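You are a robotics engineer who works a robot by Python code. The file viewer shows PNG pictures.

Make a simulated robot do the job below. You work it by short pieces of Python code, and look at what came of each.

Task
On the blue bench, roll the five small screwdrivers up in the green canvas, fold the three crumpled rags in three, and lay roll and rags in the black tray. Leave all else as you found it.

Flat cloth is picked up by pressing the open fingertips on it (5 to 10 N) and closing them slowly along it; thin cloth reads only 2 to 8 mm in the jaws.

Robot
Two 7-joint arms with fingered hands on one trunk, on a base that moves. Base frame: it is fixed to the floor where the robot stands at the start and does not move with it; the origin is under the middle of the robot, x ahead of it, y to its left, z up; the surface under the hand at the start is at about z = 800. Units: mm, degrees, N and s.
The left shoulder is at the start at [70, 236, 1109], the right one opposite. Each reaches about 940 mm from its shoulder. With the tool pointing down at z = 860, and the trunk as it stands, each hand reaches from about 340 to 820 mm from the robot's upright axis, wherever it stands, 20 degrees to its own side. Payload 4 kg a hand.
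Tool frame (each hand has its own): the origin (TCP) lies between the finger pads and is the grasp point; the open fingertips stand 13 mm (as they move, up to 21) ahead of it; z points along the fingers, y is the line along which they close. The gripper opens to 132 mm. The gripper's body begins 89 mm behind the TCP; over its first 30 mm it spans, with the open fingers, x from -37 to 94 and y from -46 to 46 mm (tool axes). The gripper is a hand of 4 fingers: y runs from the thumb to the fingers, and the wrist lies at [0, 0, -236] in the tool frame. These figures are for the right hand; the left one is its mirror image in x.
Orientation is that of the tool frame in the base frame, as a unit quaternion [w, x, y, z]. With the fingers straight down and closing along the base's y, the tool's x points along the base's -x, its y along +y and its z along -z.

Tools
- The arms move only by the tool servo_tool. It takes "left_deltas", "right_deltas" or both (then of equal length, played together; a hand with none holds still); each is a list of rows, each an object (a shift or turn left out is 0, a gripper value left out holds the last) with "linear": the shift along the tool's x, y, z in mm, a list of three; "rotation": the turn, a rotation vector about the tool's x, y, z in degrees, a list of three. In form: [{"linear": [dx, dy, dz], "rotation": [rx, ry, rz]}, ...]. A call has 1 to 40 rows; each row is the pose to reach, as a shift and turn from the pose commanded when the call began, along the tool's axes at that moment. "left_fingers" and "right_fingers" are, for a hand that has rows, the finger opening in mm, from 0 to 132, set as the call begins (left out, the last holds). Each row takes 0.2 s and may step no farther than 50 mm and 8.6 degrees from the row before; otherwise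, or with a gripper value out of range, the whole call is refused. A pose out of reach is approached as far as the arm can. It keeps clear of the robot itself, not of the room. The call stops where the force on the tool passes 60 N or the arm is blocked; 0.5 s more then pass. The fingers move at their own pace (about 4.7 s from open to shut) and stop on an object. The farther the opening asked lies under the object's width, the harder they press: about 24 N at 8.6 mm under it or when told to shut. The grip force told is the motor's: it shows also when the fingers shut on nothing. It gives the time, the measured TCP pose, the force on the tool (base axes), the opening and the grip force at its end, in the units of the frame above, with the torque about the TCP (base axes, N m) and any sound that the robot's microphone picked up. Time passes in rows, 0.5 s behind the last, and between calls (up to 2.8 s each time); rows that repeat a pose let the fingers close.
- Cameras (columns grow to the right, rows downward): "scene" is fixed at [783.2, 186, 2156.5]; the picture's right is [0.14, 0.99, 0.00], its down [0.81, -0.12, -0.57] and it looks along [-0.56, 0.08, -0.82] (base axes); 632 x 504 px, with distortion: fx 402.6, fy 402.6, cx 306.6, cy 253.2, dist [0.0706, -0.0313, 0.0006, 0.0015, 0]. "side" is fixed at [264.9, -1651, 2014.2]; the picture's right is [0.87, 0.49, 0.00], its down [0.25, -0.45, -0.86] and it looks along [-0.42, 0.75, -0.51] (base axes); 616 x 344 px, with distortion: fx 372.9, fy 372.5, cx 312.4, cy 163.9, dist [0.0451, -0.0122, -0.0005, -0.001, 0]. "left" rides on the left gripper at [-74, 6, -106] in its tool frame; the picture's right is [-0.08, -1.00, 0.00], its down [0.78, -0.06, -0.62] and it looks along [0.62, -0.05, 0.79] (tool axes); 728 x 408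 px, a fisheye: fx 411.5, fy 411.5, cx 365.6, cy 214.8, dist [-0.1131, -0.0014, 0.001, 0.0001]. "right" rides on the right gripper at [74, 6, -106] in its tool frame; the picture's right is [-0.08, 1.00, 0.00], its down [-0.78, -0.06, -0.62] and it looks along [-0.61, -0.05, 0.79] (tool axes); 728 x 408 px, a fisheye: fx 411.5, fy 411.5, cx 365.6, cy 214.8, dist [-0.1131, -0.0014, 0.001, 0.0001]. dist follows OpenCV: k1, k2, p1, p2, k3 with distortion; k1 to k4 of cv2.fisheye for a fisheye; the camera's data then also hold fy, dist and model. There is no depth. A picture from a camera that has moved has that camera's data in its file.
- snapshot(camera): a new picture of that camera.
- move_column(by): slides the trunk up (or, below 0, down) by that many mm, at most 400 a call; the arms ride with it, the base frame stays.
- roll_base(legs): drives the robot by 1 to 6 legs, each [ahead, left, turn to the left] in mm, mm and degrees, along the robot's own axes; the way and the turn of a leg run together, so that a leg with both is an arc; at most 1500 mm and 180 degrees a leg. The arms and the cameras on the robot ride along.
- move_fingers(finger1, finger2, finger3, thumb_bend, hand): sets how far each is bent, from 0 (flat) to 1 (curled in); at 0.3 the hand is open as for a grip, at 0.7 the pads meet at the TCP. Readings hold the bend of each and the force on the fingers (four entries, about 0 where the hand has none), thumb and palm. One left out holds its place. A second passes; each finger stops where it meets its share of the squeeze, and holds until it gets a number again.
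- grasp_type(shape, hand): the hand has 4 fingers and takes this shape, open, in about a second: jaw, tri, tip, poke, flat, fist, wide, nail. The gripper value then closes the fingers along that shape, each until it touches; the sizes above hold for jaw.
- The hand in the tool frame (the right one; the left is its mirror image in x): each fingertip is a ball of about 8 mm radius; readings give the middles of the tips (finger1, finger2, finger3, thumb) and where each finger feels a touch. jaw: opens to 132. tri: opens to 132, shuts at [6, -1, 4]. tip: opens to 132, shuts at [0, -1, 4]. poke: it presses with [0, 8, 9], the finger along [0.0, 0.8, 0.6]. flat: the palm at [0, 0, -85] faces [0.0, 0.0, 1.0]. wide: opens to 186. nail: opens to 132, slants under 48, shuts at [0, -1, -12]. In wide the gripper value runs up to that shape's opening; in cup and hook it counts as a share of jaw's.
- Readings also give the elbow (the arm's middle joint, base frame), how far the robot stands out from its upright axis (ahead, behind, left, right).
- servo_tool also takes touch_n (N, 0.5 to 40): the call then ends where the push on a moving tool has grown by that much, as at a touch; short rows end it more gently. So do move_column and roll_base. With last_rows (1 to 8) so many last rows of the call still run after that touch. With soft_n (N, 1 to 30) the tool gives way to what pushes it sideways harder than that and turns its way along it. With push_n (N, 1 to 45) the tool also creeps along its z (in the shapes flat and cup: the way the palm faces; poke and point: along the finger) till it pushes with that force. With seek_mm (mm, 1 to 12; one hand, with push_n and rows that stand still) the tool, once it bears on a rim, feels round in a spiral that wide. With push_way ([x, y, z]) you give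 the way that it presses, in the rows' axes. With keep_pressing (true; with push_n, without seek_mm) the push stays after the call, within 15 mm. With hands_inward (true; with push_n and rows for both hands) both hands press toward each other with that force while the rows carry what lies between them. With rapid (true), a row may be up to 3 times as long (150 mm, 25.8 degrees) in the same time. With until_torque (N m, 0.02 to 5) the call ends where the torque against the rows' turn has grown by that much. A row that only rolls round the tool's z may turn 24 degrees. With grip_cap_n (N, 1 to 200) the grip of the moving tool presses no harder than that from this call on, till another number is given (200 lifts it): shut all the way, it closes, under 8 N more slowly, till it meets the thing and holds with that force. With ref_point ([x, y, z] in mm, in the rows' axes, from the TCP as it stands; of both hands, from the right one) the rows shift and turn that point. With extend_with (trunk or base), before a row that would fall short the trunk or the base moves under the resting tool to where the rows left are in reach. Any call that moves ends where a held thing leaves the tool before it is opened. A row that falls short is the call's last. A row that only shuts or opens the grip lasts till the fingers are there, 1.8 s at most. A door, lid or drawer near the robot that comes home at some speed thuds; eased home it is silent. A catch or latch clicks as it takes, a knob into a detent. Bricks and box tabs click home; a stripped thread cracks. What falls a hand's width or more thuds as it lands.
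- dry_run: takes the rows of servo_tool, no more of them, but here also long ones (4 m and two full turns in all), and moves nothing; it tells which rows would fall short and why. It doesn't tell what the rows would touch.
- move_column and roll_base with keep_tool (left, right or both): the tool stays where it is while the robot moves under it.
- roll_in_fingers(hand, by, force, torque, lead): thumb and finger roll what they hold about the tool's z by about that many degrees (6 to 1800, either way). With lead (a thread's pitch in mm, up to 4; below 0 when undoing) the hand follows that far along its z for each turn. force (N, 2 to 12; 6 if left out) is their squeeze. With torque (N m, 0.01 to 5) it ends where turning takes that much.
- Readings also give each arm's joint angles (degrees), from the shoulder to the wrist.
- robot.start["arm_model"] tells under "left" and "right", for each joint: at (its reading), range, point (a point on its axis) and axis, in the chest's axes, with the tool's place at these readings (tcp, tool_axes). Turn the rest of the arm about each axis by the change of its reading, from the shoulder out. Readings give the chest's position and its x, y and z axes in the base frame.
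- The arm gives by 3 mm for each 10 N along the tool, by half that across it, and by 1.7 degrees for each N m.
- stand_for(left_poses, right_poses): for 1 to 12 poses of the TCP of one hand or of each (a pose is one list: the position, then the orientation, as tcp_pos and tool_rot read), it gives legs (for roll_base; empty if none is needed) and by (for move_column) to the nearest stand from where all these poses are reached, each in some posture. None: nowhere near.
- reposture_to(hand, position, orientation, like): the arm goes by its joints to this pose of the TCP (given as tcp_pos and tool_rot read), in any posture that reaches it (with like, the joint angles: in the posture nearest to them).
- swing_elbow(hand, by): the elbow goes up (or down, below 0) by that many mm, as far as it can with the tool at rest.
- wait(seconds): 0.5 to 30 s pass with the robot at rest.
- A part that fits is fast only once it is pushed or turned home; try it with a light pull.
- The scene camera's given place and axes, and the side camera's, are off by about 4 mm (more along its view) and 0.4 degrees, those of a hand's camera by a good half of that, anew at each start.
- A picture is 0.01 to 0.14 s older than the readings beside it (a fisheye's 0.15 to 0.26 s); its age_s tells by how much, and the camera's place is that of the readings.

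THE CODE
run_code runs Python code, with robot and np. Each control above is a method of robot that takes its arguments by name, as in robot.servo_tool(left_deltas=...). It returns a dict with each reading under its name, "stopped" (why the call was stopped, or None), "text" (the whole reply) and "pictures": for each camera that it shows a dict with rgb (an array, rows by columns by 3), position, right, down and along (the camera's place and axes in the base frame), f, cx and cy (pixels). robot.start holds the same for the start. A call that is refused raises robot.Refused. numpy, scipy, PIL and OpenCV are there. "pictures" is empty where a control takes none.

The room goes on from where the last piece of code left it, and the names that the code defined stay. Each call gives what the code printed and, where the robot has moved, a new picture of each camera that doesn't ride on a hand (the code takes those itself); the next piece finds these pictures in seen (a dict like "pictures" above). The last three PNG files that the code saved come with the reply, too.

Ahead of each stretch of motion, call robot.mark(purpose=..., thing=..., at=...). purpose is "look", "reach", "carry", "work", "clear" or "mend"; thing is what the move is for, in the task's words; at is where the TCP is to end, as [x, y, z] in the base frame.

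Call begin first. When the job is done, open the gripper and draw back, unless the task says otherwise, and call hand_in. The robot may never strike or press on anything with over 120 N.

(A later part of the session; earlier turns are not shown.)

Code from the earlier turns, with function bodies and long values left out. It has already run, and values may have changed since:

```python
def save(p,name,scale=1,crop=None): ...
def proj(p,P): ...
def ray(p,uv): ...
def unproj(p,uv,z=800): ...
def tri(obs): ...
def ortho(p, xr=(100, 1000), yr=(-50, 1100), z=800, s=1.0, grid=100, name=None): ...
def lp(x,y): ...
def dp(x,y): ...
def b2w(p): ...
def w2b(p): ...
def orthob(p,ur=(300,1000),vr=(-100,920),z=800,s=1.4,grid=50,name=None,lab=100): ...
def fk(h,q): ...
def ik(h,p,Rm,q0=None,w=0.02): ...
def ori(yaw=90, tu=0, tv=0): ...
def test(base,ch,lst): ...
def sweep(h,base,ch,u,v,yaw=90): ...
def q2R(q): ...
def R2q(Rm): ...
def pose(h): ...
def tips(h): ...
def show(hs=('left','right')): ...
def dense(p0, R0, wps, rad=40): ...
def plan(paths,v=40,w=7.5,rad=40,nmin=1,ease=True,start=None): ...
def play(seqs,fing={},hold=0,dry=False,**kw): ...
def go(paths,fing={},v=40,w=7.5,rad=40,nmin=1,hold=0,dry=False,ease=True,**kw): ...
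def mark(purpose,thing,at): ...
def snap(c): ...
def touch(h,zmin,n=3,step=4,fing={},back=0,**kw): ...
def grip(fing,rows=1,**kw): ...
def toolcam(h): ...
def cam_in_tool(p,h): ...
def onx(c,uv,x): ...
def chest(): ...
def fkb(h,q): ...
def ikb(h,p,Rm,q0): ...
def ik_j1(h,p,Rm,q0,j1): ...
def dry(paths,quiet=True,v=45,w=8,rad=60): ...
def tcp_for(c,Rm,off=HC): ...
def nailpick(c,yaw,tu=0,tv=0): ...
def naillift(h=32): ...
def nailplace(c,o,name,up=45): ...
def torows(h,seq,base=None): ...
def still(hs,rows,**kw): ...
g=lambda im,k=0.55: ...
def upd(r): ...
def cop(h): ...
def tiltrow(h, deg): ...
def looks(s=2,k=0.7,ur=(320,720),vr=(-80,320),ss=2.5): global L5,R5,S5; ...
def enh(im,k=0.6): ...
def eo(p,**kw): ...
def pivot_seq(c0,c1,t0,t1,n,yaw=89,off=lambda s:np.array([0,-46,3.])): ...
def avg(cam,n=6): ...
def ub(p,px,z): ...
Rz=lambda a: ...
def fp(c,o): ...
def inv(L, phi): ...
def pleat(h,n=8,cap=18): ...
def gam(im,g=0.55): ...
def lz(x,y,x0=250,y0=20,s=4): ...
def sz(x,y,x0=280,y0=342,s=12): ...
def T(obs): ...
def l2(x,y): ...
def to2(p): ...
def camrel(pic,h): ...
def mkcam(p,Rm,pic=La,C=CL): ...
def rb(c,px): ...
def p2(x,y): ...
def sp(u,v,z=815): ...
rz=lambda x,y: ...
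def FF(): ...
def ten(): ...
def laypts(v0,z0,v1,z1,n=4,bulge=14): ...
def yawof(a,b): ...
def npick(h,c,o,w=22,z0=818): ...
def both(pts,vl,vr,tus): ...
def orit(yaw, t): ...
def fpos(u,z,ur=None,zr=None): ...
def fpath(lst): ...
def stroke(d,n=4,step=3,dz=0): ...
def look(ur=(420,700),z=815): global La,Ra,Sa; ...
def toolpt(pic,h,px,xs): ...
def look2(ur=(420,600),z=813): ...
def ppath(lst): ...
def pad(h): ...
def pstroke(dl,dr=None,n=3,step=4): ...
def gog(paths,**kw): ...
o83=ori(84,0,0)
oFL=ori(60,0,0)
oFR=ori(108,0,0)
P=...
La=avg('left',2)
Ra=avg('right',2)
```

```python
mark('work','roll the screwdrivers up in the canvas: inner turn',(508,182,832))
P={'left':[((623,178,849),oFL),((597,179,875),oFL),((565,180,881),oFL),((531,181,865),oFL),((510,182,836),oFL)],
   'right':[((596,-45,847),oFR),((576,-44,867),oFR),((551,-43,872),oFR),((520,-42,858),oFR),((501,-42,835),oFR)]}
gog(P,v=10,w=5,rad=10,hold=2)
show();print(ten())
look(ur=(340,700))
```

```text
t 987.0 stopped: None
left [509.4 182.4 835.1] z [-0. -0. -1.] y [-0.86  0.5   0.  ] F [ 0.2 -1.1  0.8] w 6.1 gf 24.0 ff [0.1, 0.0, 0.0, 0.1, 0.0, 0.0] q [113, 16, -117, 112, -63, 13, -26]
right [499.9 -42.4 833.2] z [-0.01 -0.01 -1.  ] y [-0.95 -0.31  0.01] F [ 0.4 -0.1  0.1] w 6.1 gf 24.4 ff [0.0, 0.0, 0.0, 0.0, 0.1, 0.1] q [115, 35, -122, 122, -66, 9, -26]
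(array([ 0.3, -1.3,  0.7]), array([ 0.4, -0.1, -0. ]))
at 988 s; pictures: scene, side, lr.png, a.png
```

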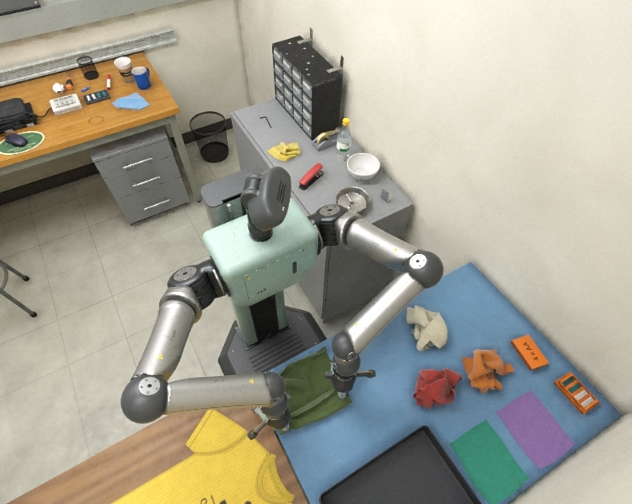

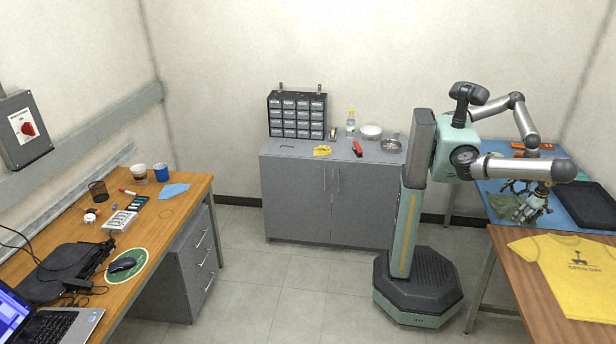

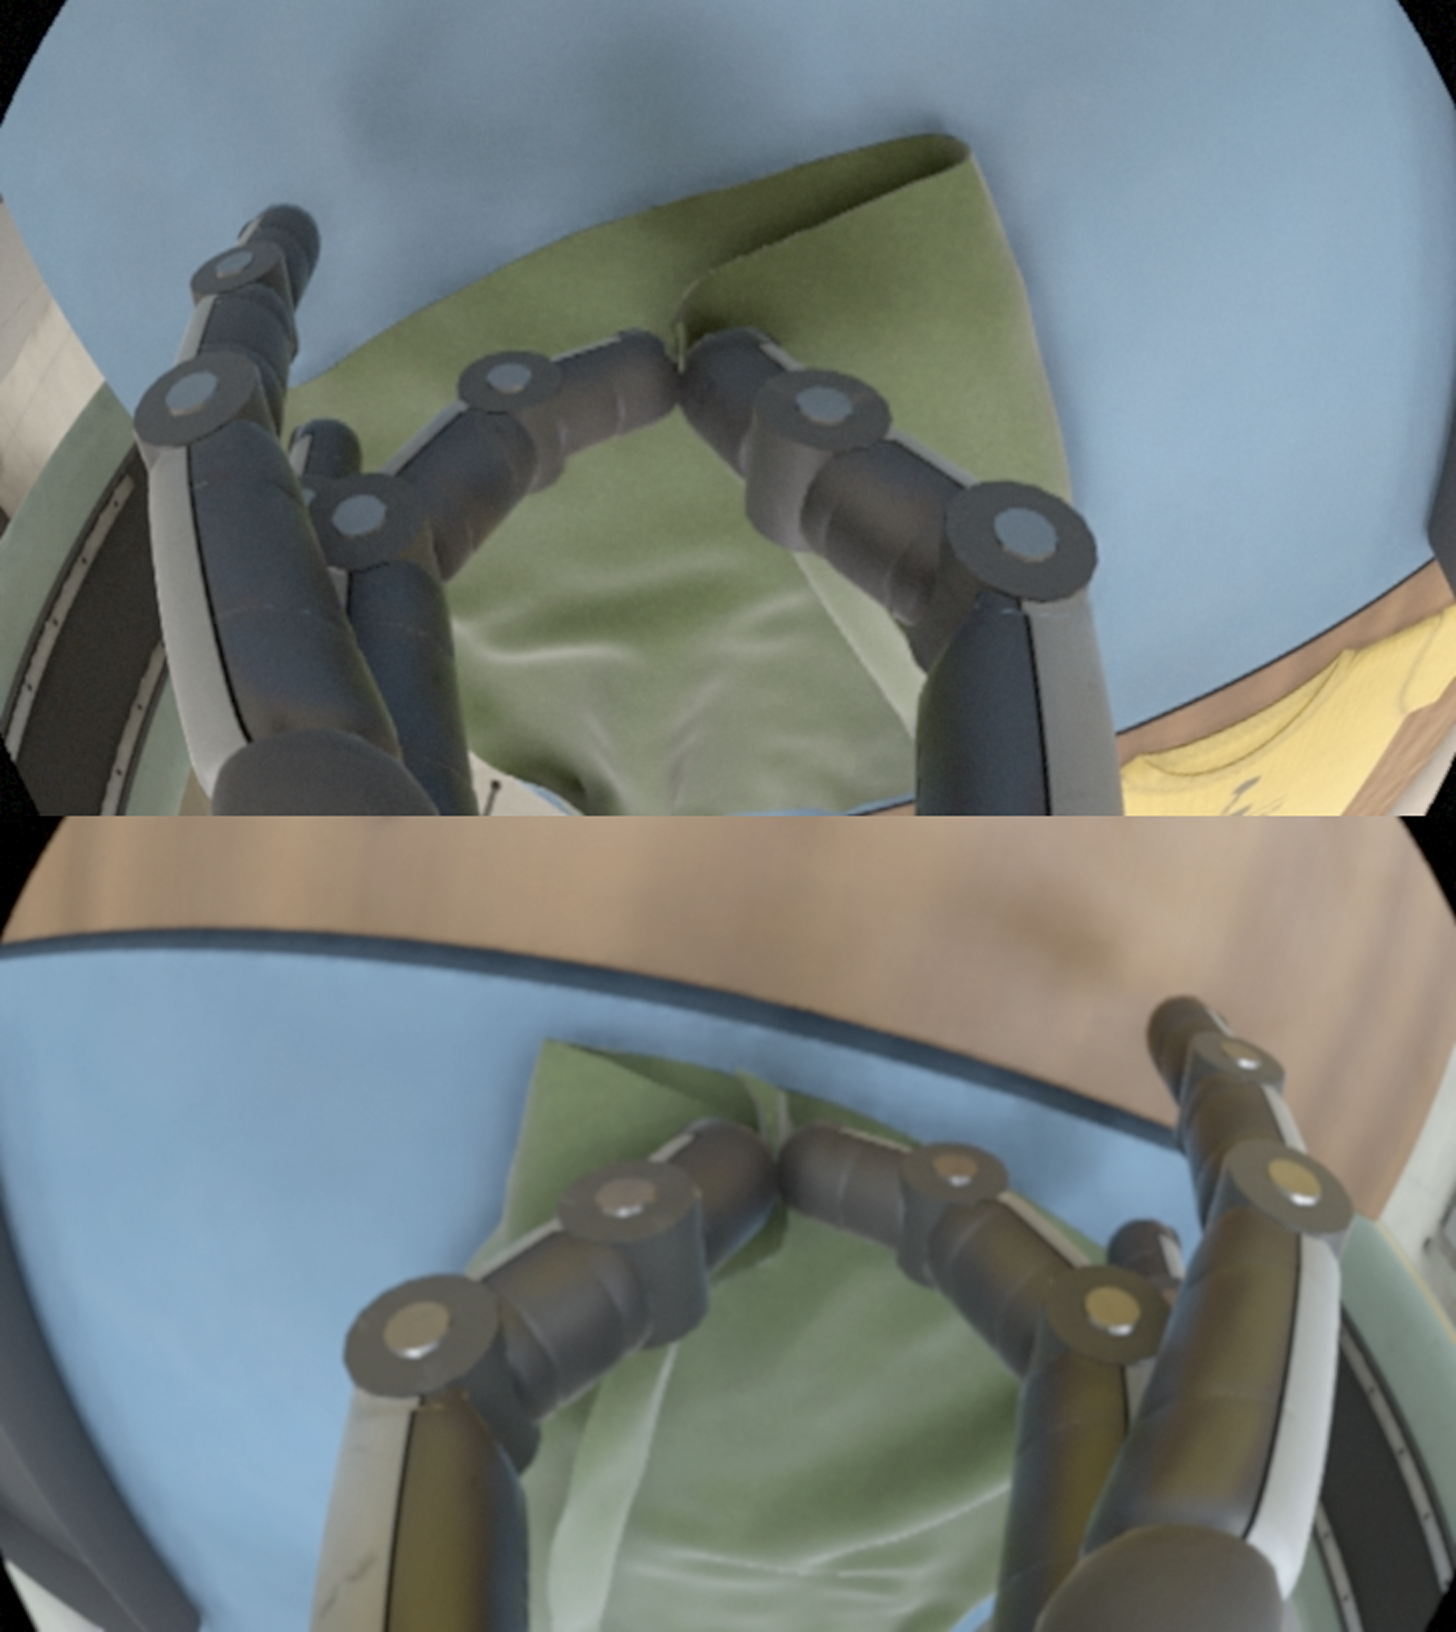

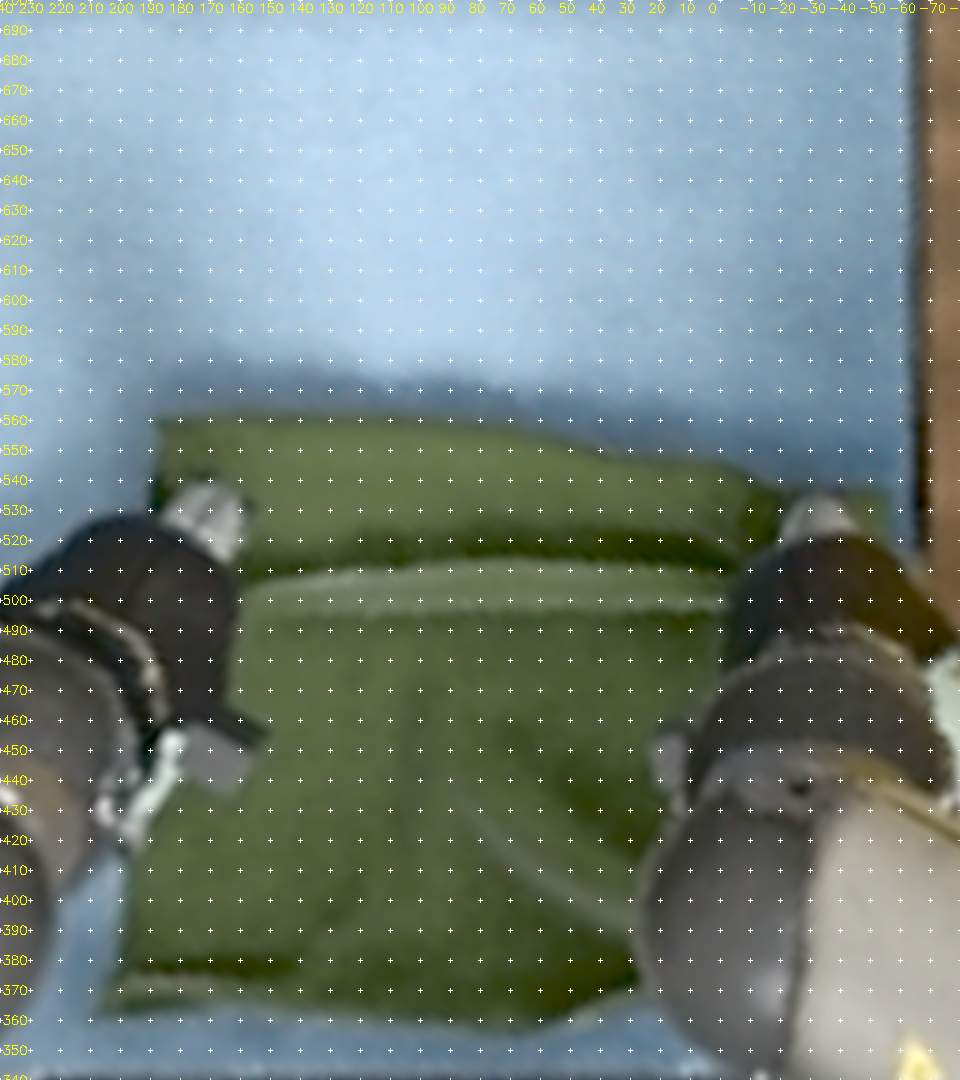

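```python
gog({'left':[((508,182,829),oFL)],'right':[((499,-42,829),oFR)]},v=10,w=5,rad=5)
grip({'left':18,'right':18},rows=2)
mark('reach','green canvas: its near corners',(372,198,816))
o10=ori(86,-10,0)
P={'left':[((508,182,858),oFL),((430,192,868),ori(80,0,0)),((376,198,850),ori(88,-2,0))],'right':[((499,-42,858),oFR),((425,-32,870),ori(94,-8,0)),((368,-22,853),ori(86,-13,0))]}
gog(P,fing={'left':30,'right':32},v=18,w=6,rad=20,hold=2)
show()
look(ur=(340,700))
save(np.hstack([gam(eo(La,ur=(320,480),vr=(100,250),z=806,s=4,grid=10),0.7),gam(eo(Ra,ur=(320,480),vr=(-80,70),z=807,s=4,grid=10),0.7)]),'c.png')
```

```text
t 995.3 stopped: None
left [375.9 198.2 850.8] z [-0.03 -0.   -1.  ] y [-1.    0.04  0.03] F [ 0.2 -0.9  0. ] w 29.6 gf 0.0 ff [0.0, 0.0, 0.1, 0.0, 0.1, 0.0] q [113, 20, -109, 137, -66, 9, 23]
right [368.2 -22.1 852.7] z [-0.22  0.   -0.97] y [-0.97  0.07  0.22] F [ 0.2 -0.4  0.1] w 31.5 gf 0.1 ff [0.0, 0.0, 0.0, 0.0, 0.0, 0.0] q [114, 37, -115, 137, -67, 19, 11]
at 995 s; pictures: scene, side, lr.png, a.png, c.png
```

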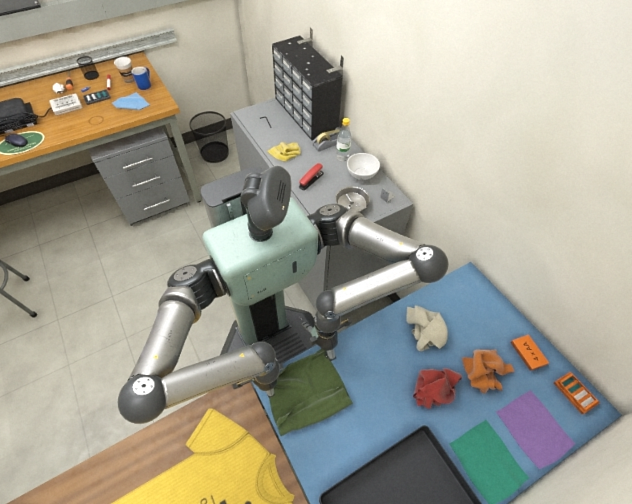

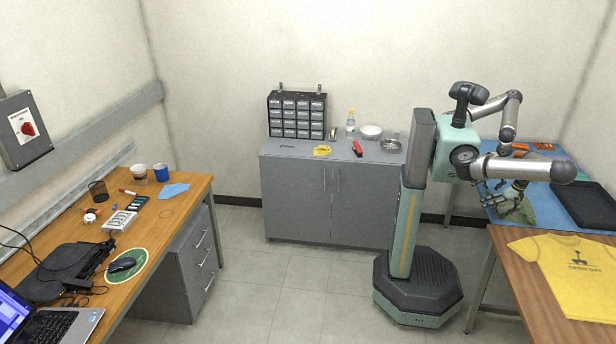

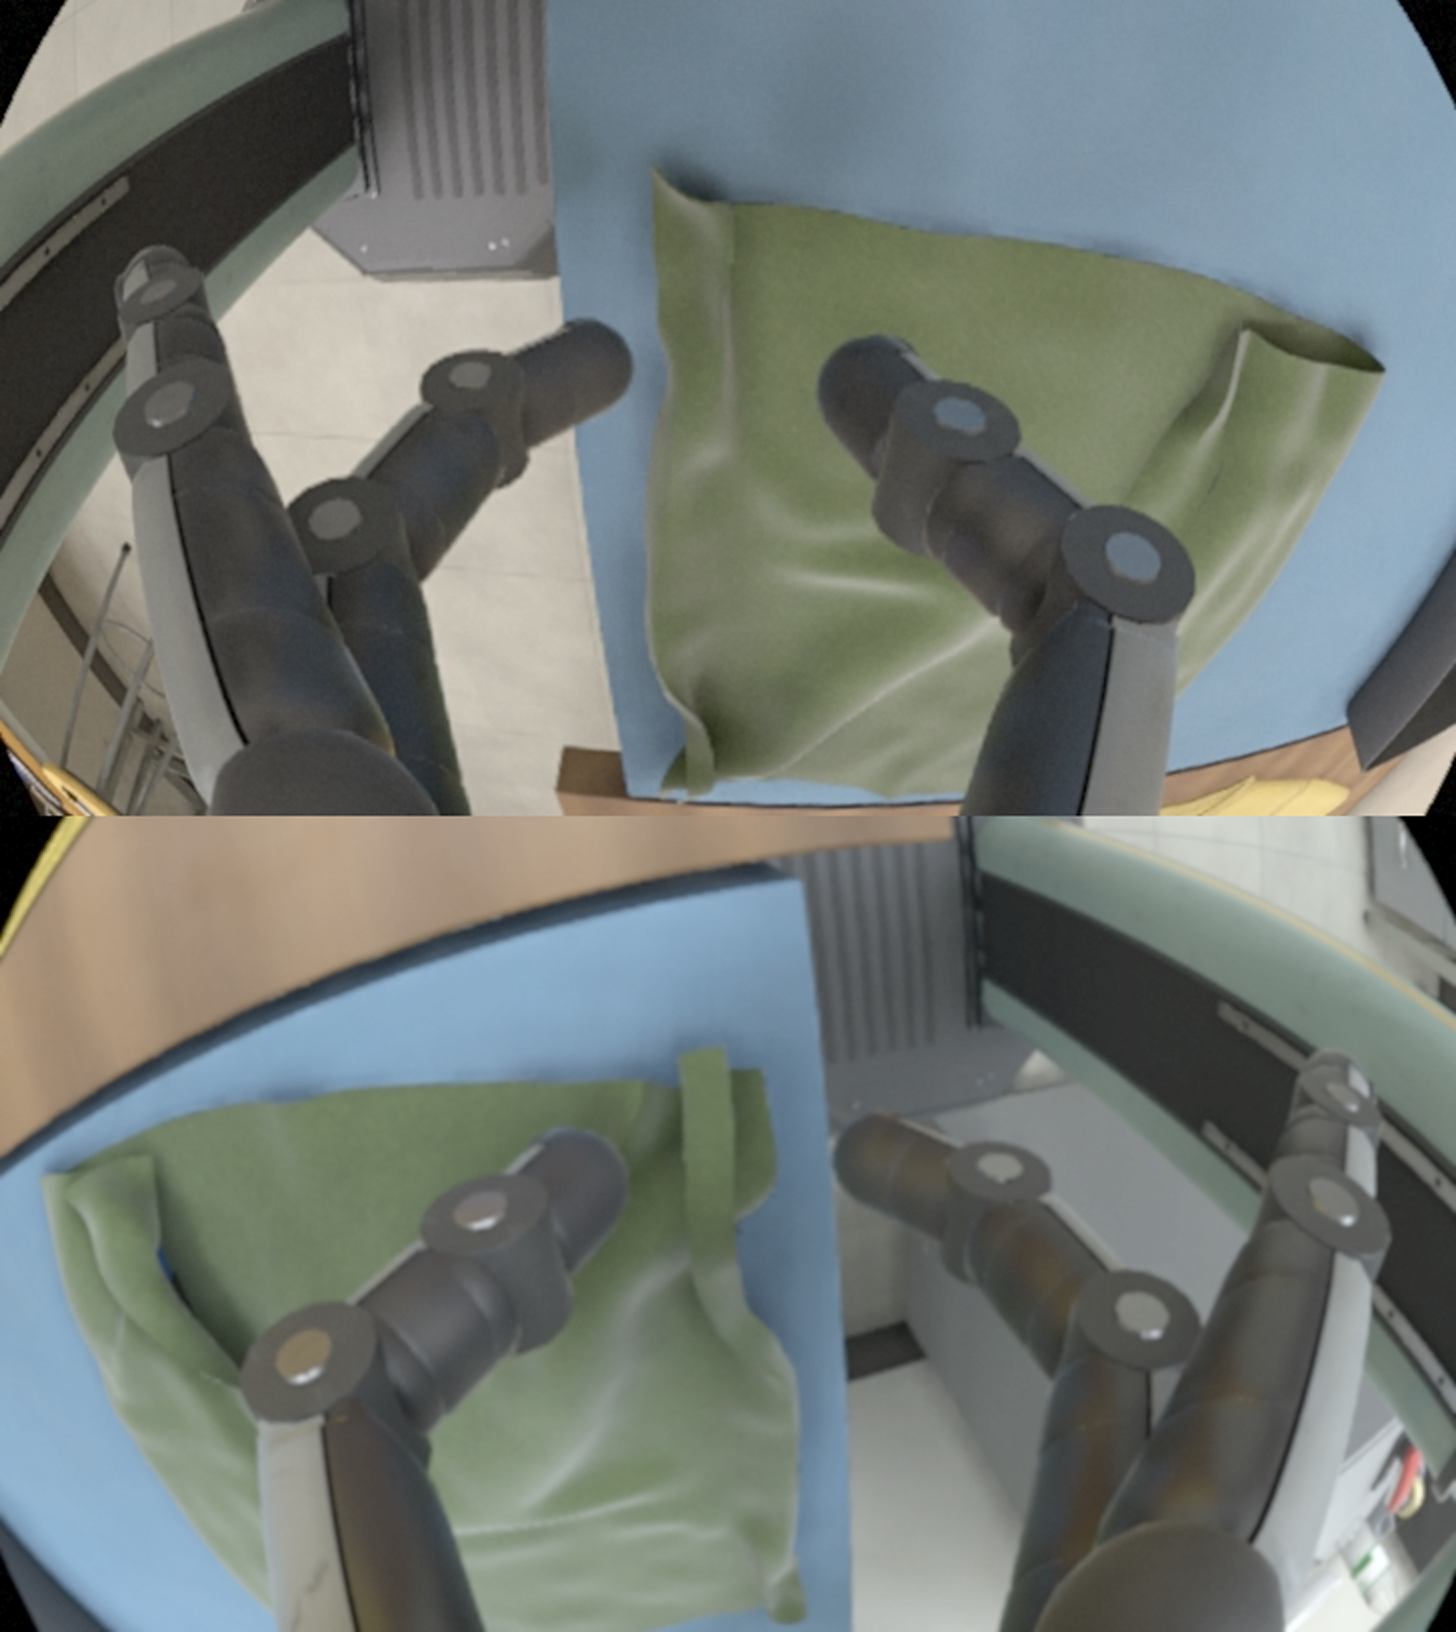

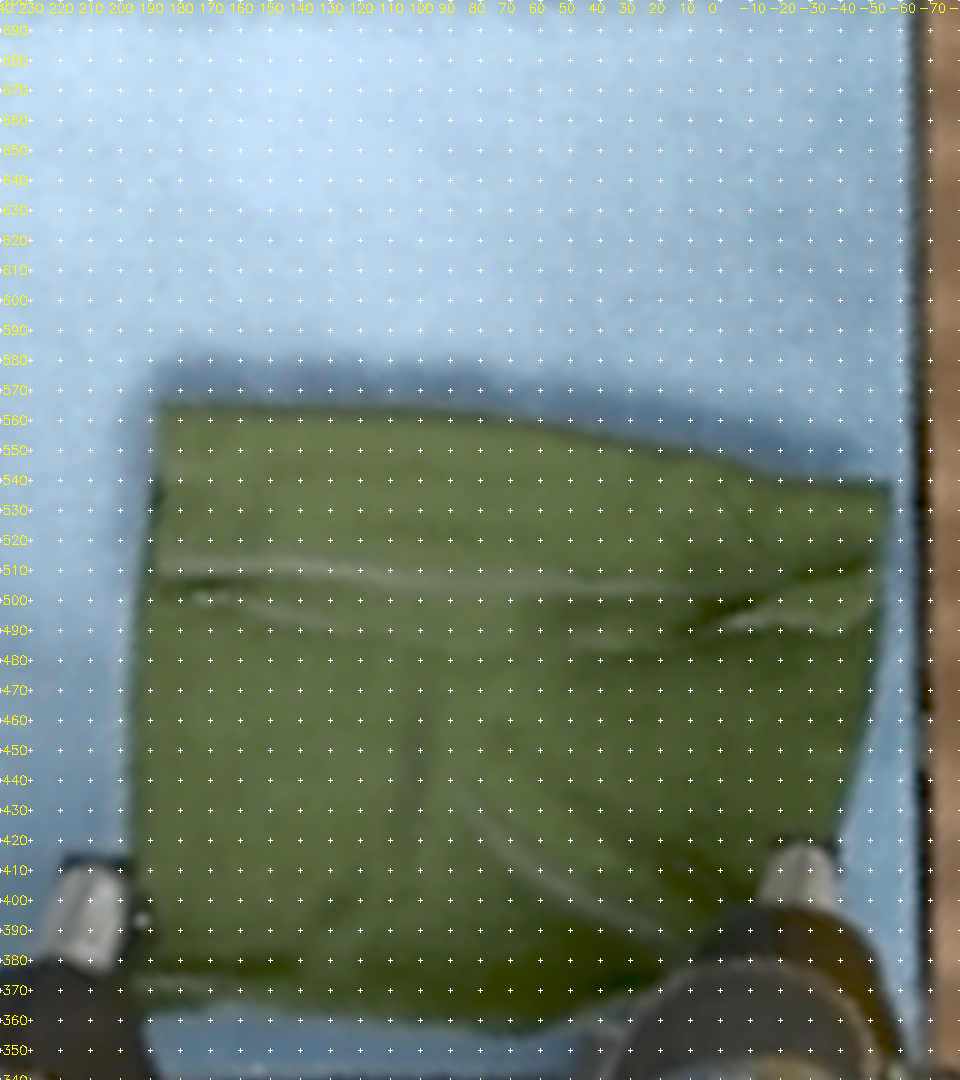

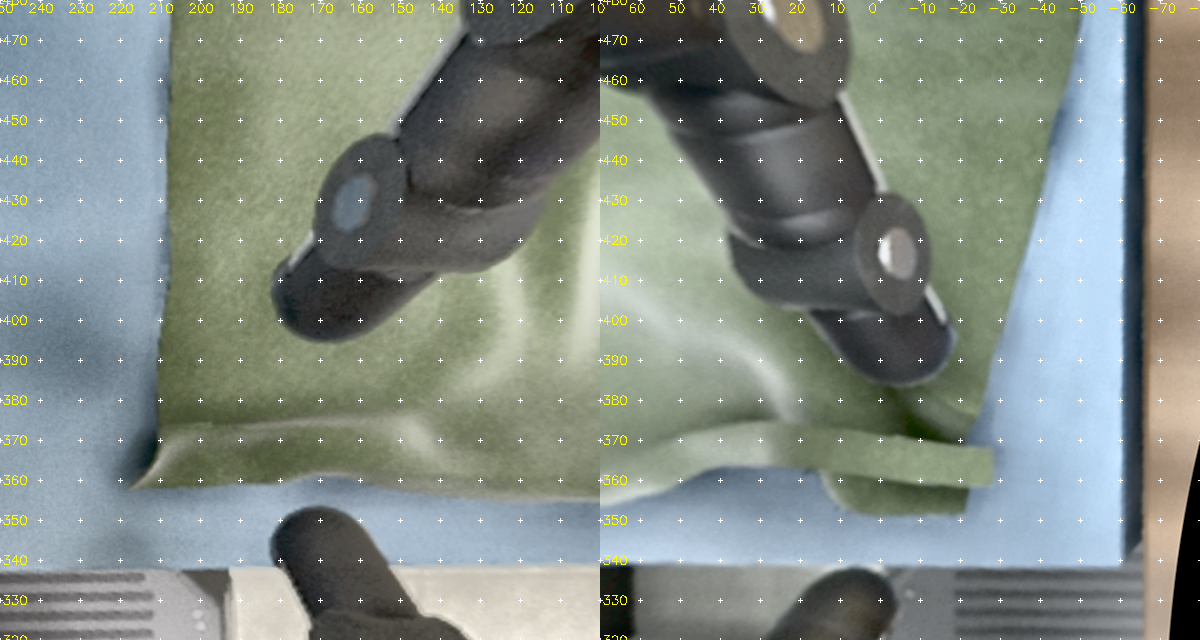

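```python
oNL=ori(90,0,0); oNR=ori(86,-10,0)
gog({'left':[((369,203,832),oNL),((369,203,816),oNL)],'right':[((363,-17,836),ori(86,-11,0)),((363,-17,822),oNR)]},v=10,w=5,rad=5,hold=1)
show()
gog({'left':[((369,203,815),oNL)],'right':[((363,-17,818.5),oNR)]},fing={'left':0,'right':0},v=1,nmin=5,hold=3,grip_cap_n=24)
grip({'left':0,'right':0},rows=1)
show()
snap('left');La=avg('left',2);Ra=avg('right',2)
save(np.vstack([gam(La['rgb'],0.65),gam(Ra['rgb'],0.65)]),'lr.png',2)
```

```text
t 996.9 stopped: None
left [369.1 202.7 815.3] z [ 0.  0. -1.] y [-1.  0. -0.] F [ 0.3 -1.3 -0.3] w 29.6 gf 0.1 ff [0.0, 0.1, 0.1, 0.1, 0.0, 0.0] q [109, 18, -113, 138, -65, 0, 27]
right [363.2 -17.  821.8] z [-0.18 -0.   -0.98] y [-0.98  0.07  0.18] F [ 0.4 -0.6  0.6] w 31.5 gf 0.0 ff [0.0, 0.1, 0.0, 0.1, 0.1, 0.0] q [111, 34, -118, 138, -65, 10, 14]
t 1001.2 stopped: None
left [369.  203.  815.8] z [ 0.  0. -1.] y [-1.  0. -0.] F [-0.  -1.5  1.3] w 0.0 gf 24.2 ff [0.1, 0.0, 0.0, 0.1, 0.0, 0.0] q [109, 18, -113, 138, -65, 0, 27]
right [363.2 -17.  820.6] z [-0.17  0.01 -0.98] y [-0.98  0.07  0.17] F [ 0.  -0.8  4.5] w 0.0 gf 23.7 ff [0.0, 0.1, 0.0, 0.1, 0.0, 0.1] q [111, 35, -118, 139, -65, 9, 14]
at 1002 s; pictures: scene, side, lr.png
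```

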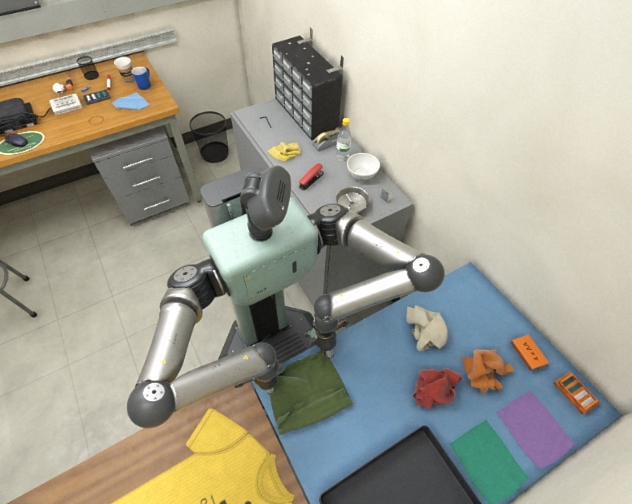

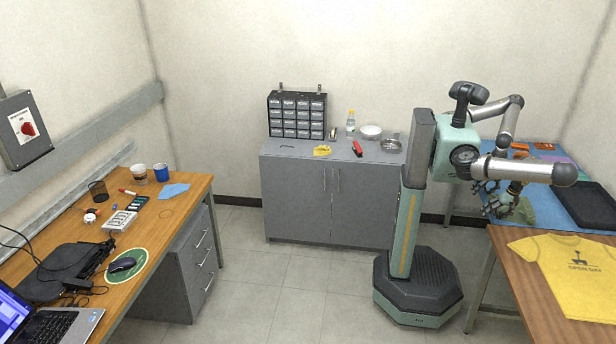

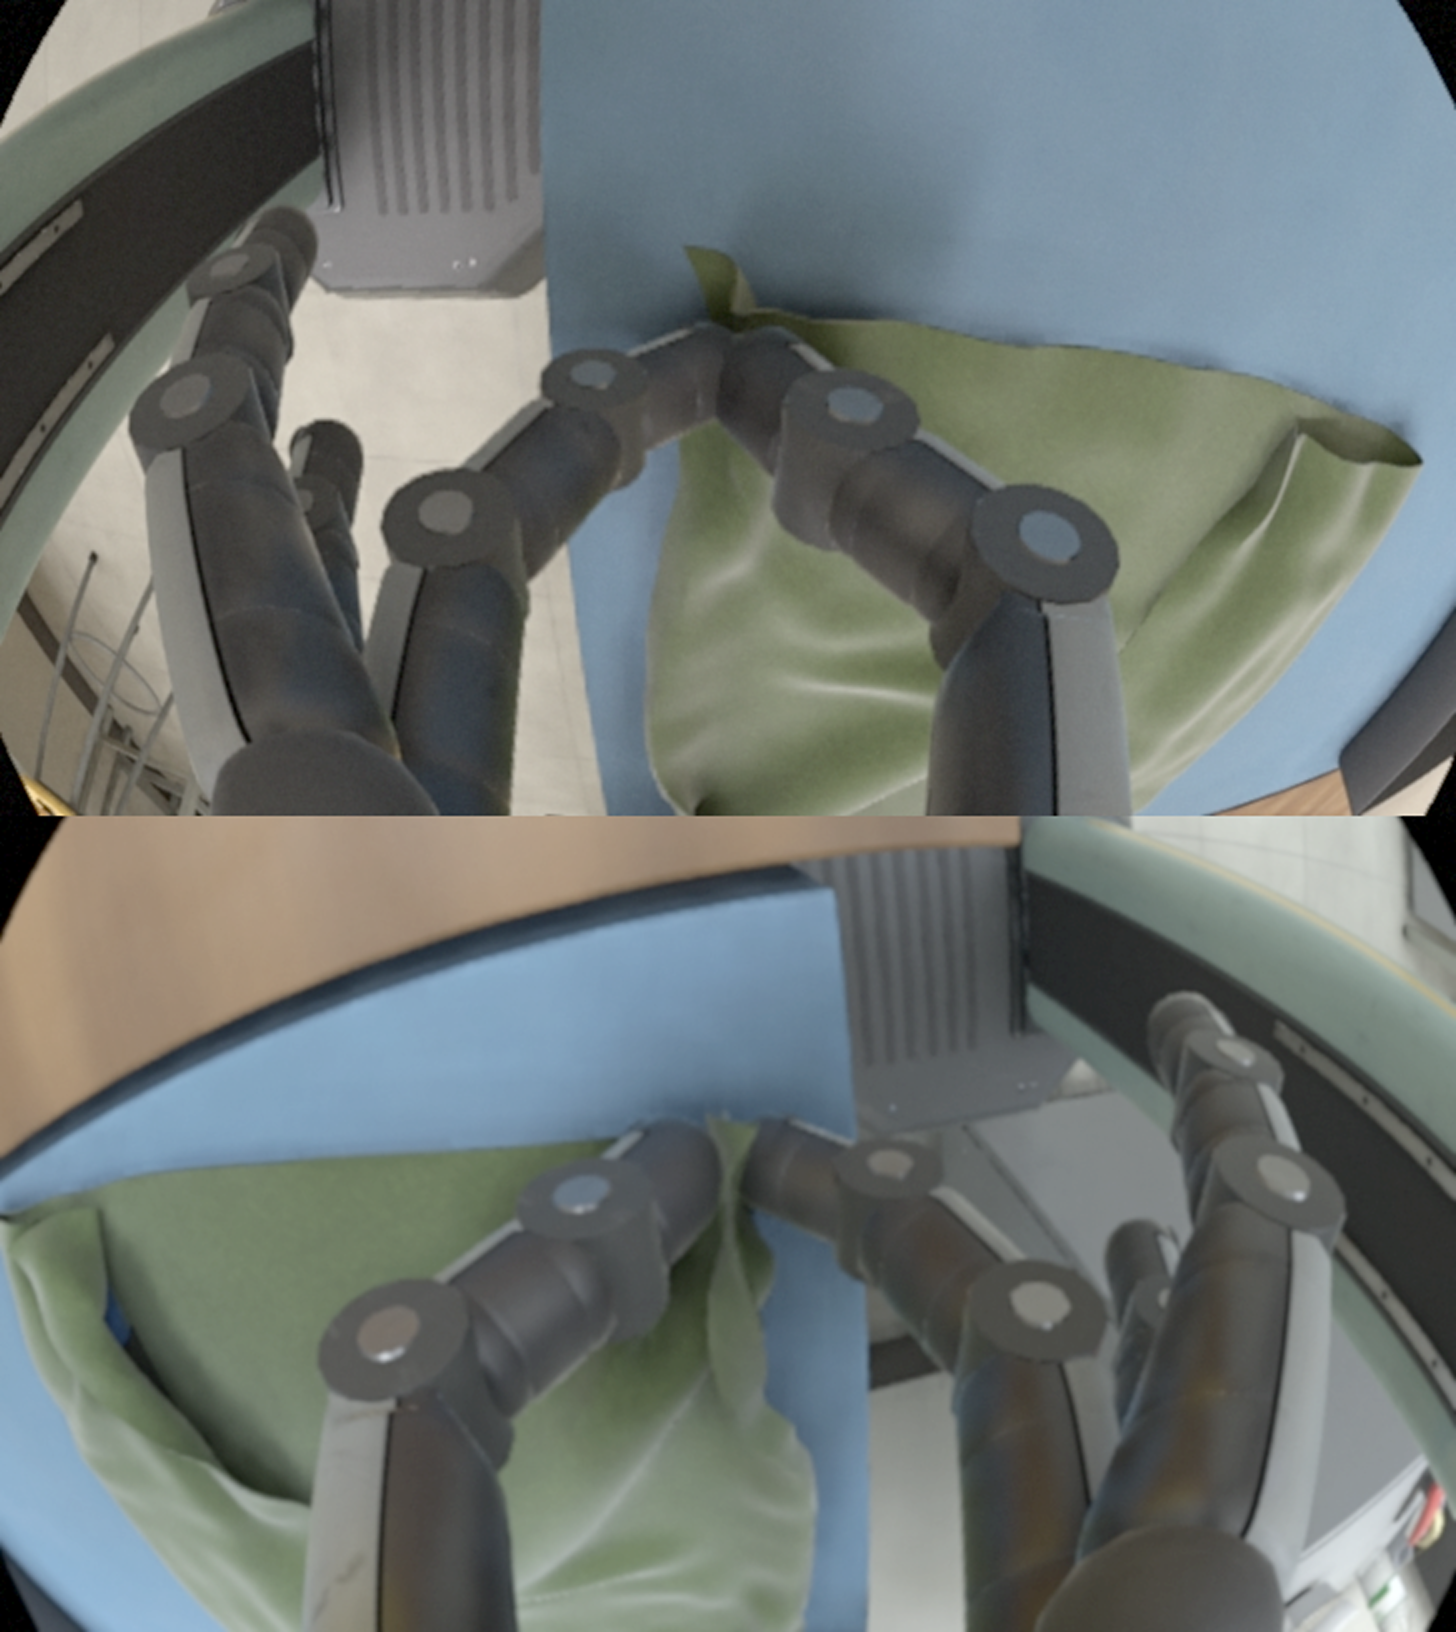

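```python
mark('work','roll the screwdrivers up in the canvas: outer turn',(648,184,836))
oE=ori(86,-10,0)
P={'left':[((385,199,873),ori(89,-2,0)),((440,192,938),ori(88,-4,0)),((515,188,958),ori(87,-6,0)),((590,185,928),ori(86,-8,0)),((633,184,869),oE)],
   'right':[((378,-26,874),ori(86,-11,0)),((432,-38,936),oE),((503,-45,955),oE),((575,-48,926),oE),((616,-49,869),oE)]}
gog(P,v=14,w=5,rad=25,hold=2)
show();print(ten())
look(ur=(420,700))
```

```text
t 1008.5 stopped: None
left [633.3 184.8 868.2] z [-0.17 -0.   -0.98] y [-0.98  0.07  0.17] F [ 0.3 -1.1  0.2] w 0.0 gf 3.5 ff [0.1, 0.1, 0.0, 0.0, 0.0, 0.0] q [113, 4, -127, 73, -66, 41, -27]
right [615.6 -48.6 868. ] z [-0.17 -0.   -0.99] y [-0.98  0.07  0.17] F [ 0.2 -0.2 -0.1] w 0.0 gf 24.4 ff [0.0, 0.0, 0.1, 0.0, 0.0, 0.0] q [115, 22, -128, 86, -69, 33, -26]
(array([ 0.4, -1.1,  0.1]), array([ 0.2, -0.1, -0.1]))
at 1009 s; pictures: scene, side, lr.png, a.png
```

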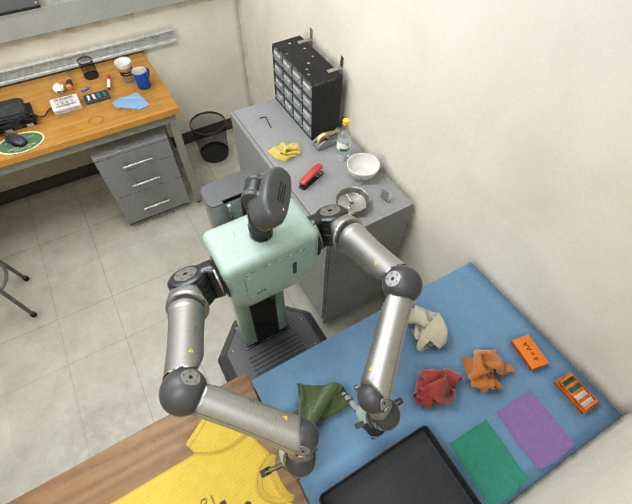

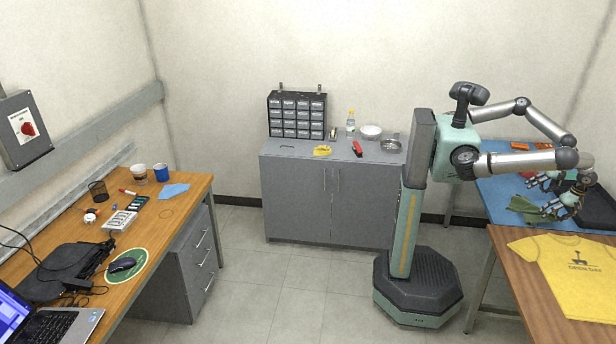

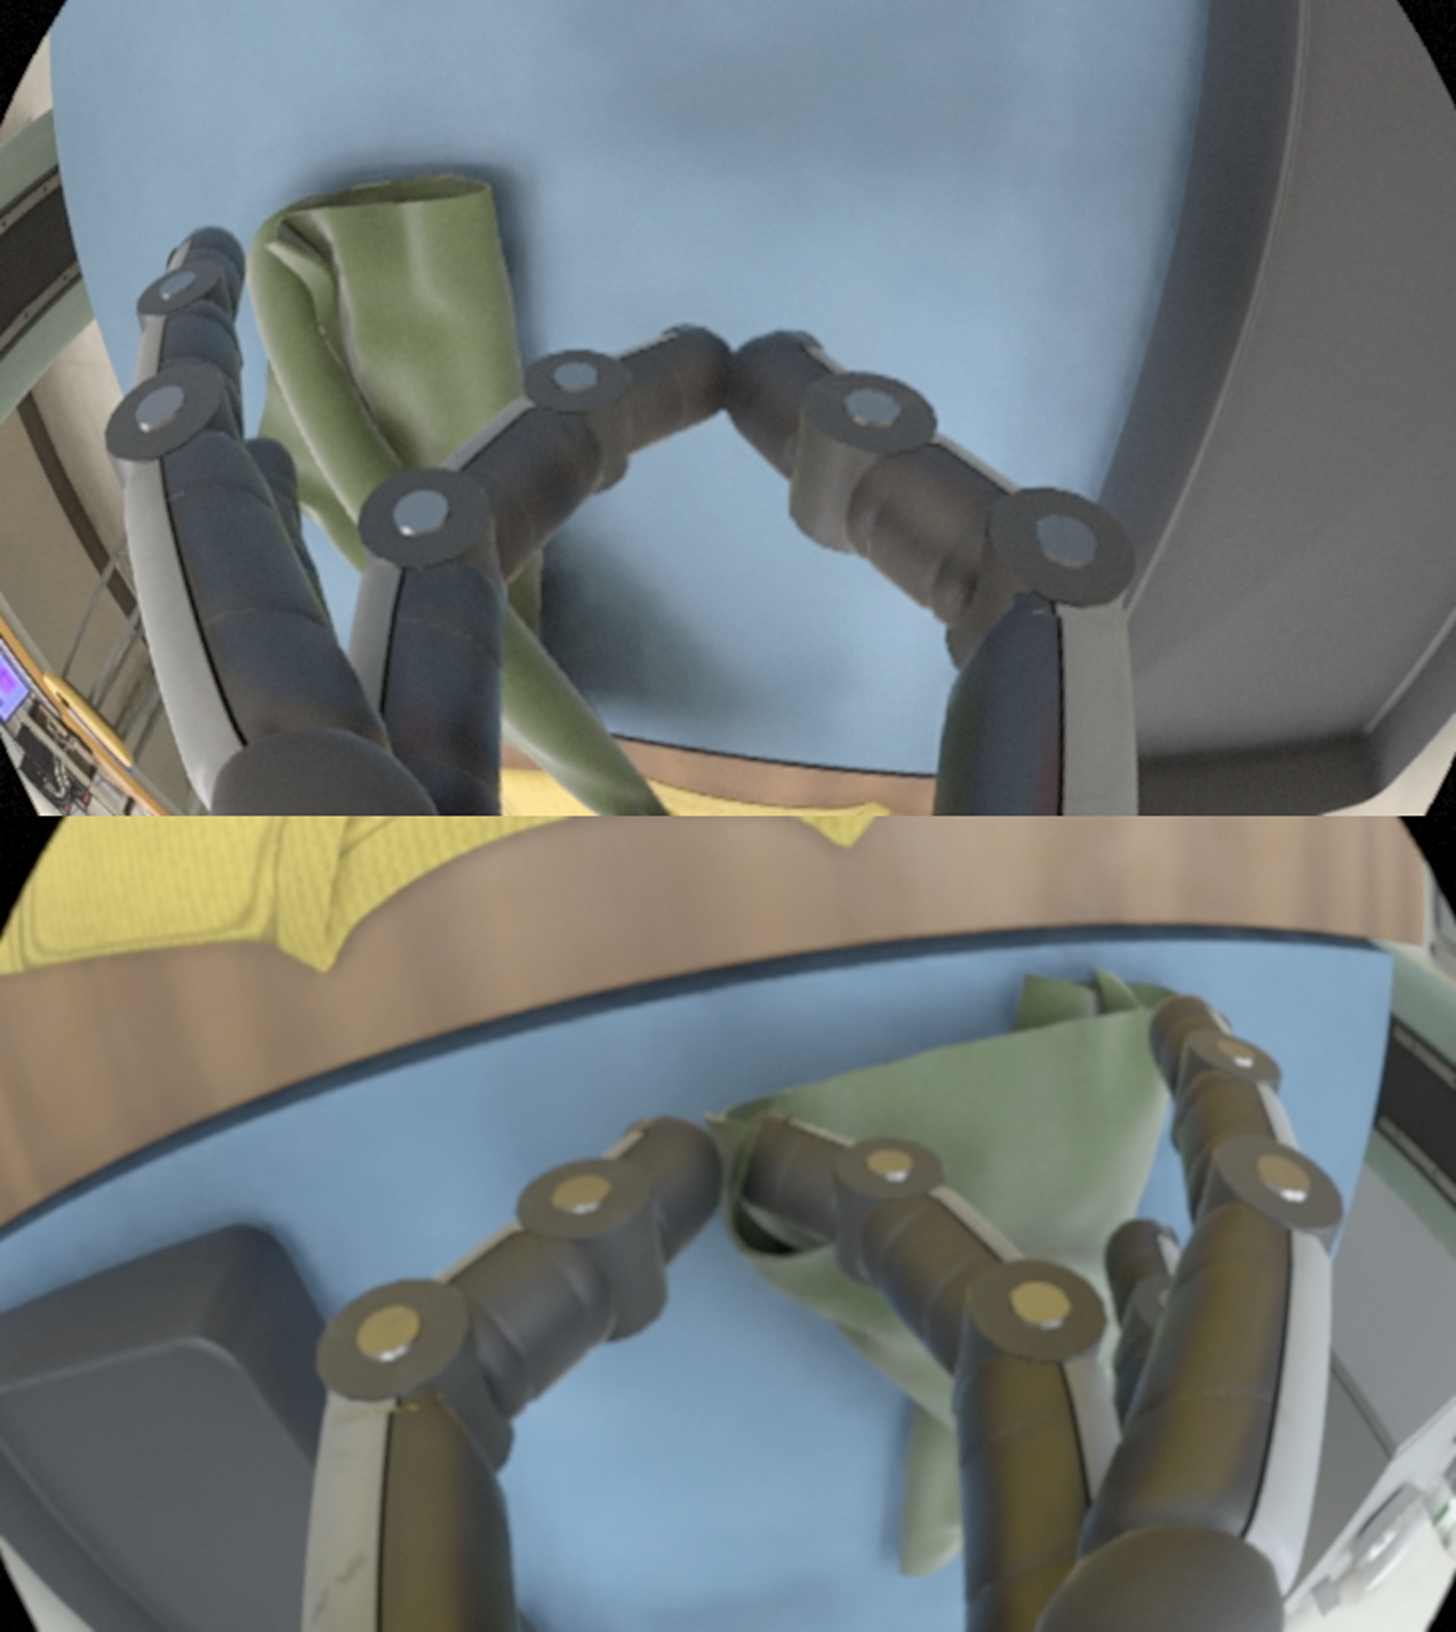

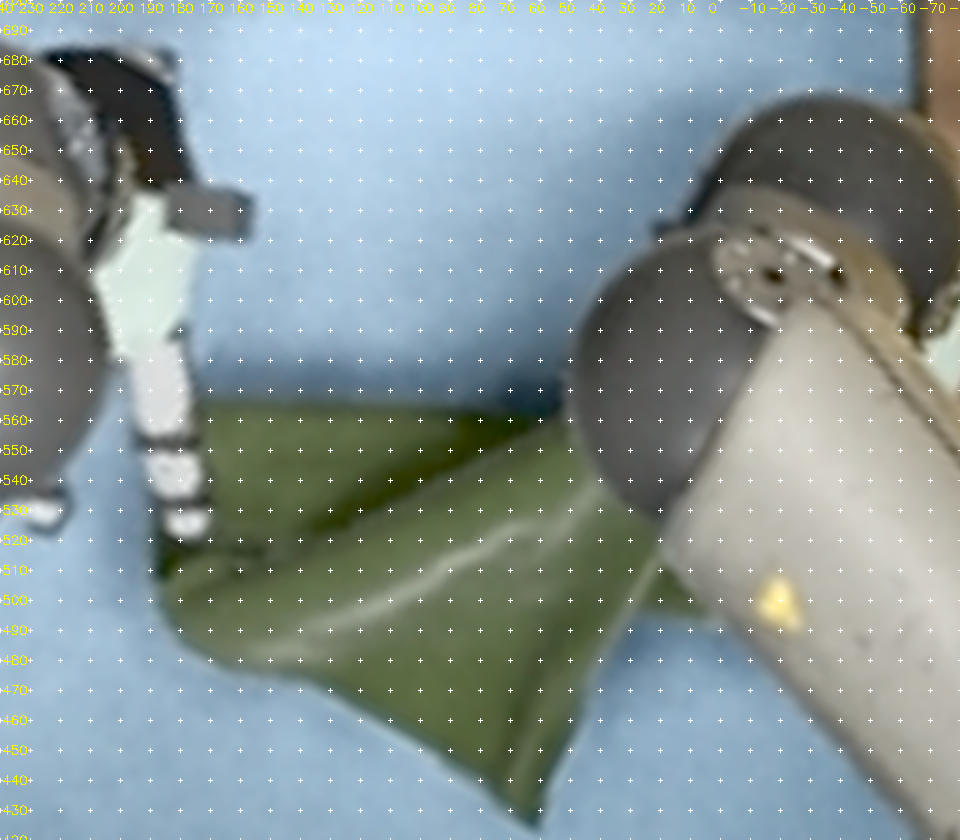

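```python
show()
mark('mend','green canvas: take the slipped corner again',(430,65,816))
oC=ori(70,0,0)
gog({'left':[((560,160,900),ori(80,-5,0)),((440,78,880),oC)]},fing={'left':34},v=22,w=6,rad=25,hold=2)
show()
look(ur=(380,700))
save(gam(eo(La,ur=(380,560),vr=(-20,200),z=804,s=5,grid=10),0.7),'c.png')
```

```text
t 1008.5 stopped: None
left [633.3 184.8 868.2] z [-0.17 -0.   -0.98] y [-0.98  0.07  0.17] F [ 0.3 -1.1  0.2] w 0.0 gf 3.5 ff [0.1, 0.1, 0.0, 0.0, 0.0, 0.0] q [113, 4, -127, 73, -66, 41, -27]
right [615.6 -48.6 868. ] z [-0.17 -0.   -0.99] y [-0.98  0.07  0.17] F [ 0.2 -0.2 -0.1] w 0.0 gf 24.4 ff [0.0, 0.0, 0.1, 0.0, 0.0, 0.0] q [115, 22, -128, 86, -69, 33, -26]
t 1012.5 stopped: None
left [440.8  77.8 880.2] z [-0. -0. -1.] y [-0.94  0.34  0.  ] F [ 0.2 -1.4  0.4] w 35.7 gf 0.0 ff [0.0, 0.1, 0.0, 0.0, 0.0, 0.0] q [117, 2, -108, 113, -64, 18, 2]
right [615.6 -48.8 867.9] z [-0.17 -0.   -0.99] y [-0.98  0.07  0.17] F [ 0.2 -0.1 -0.3] w 0.0 gf 24.0 ff [0.0, 0.0, 0.0, 0.0, 0.0, 0.1] q [115, 22, -128, 86, -69, 33, -26]
at 1013 s; pictures: scene, side, lr.png, a.png, c.png
```

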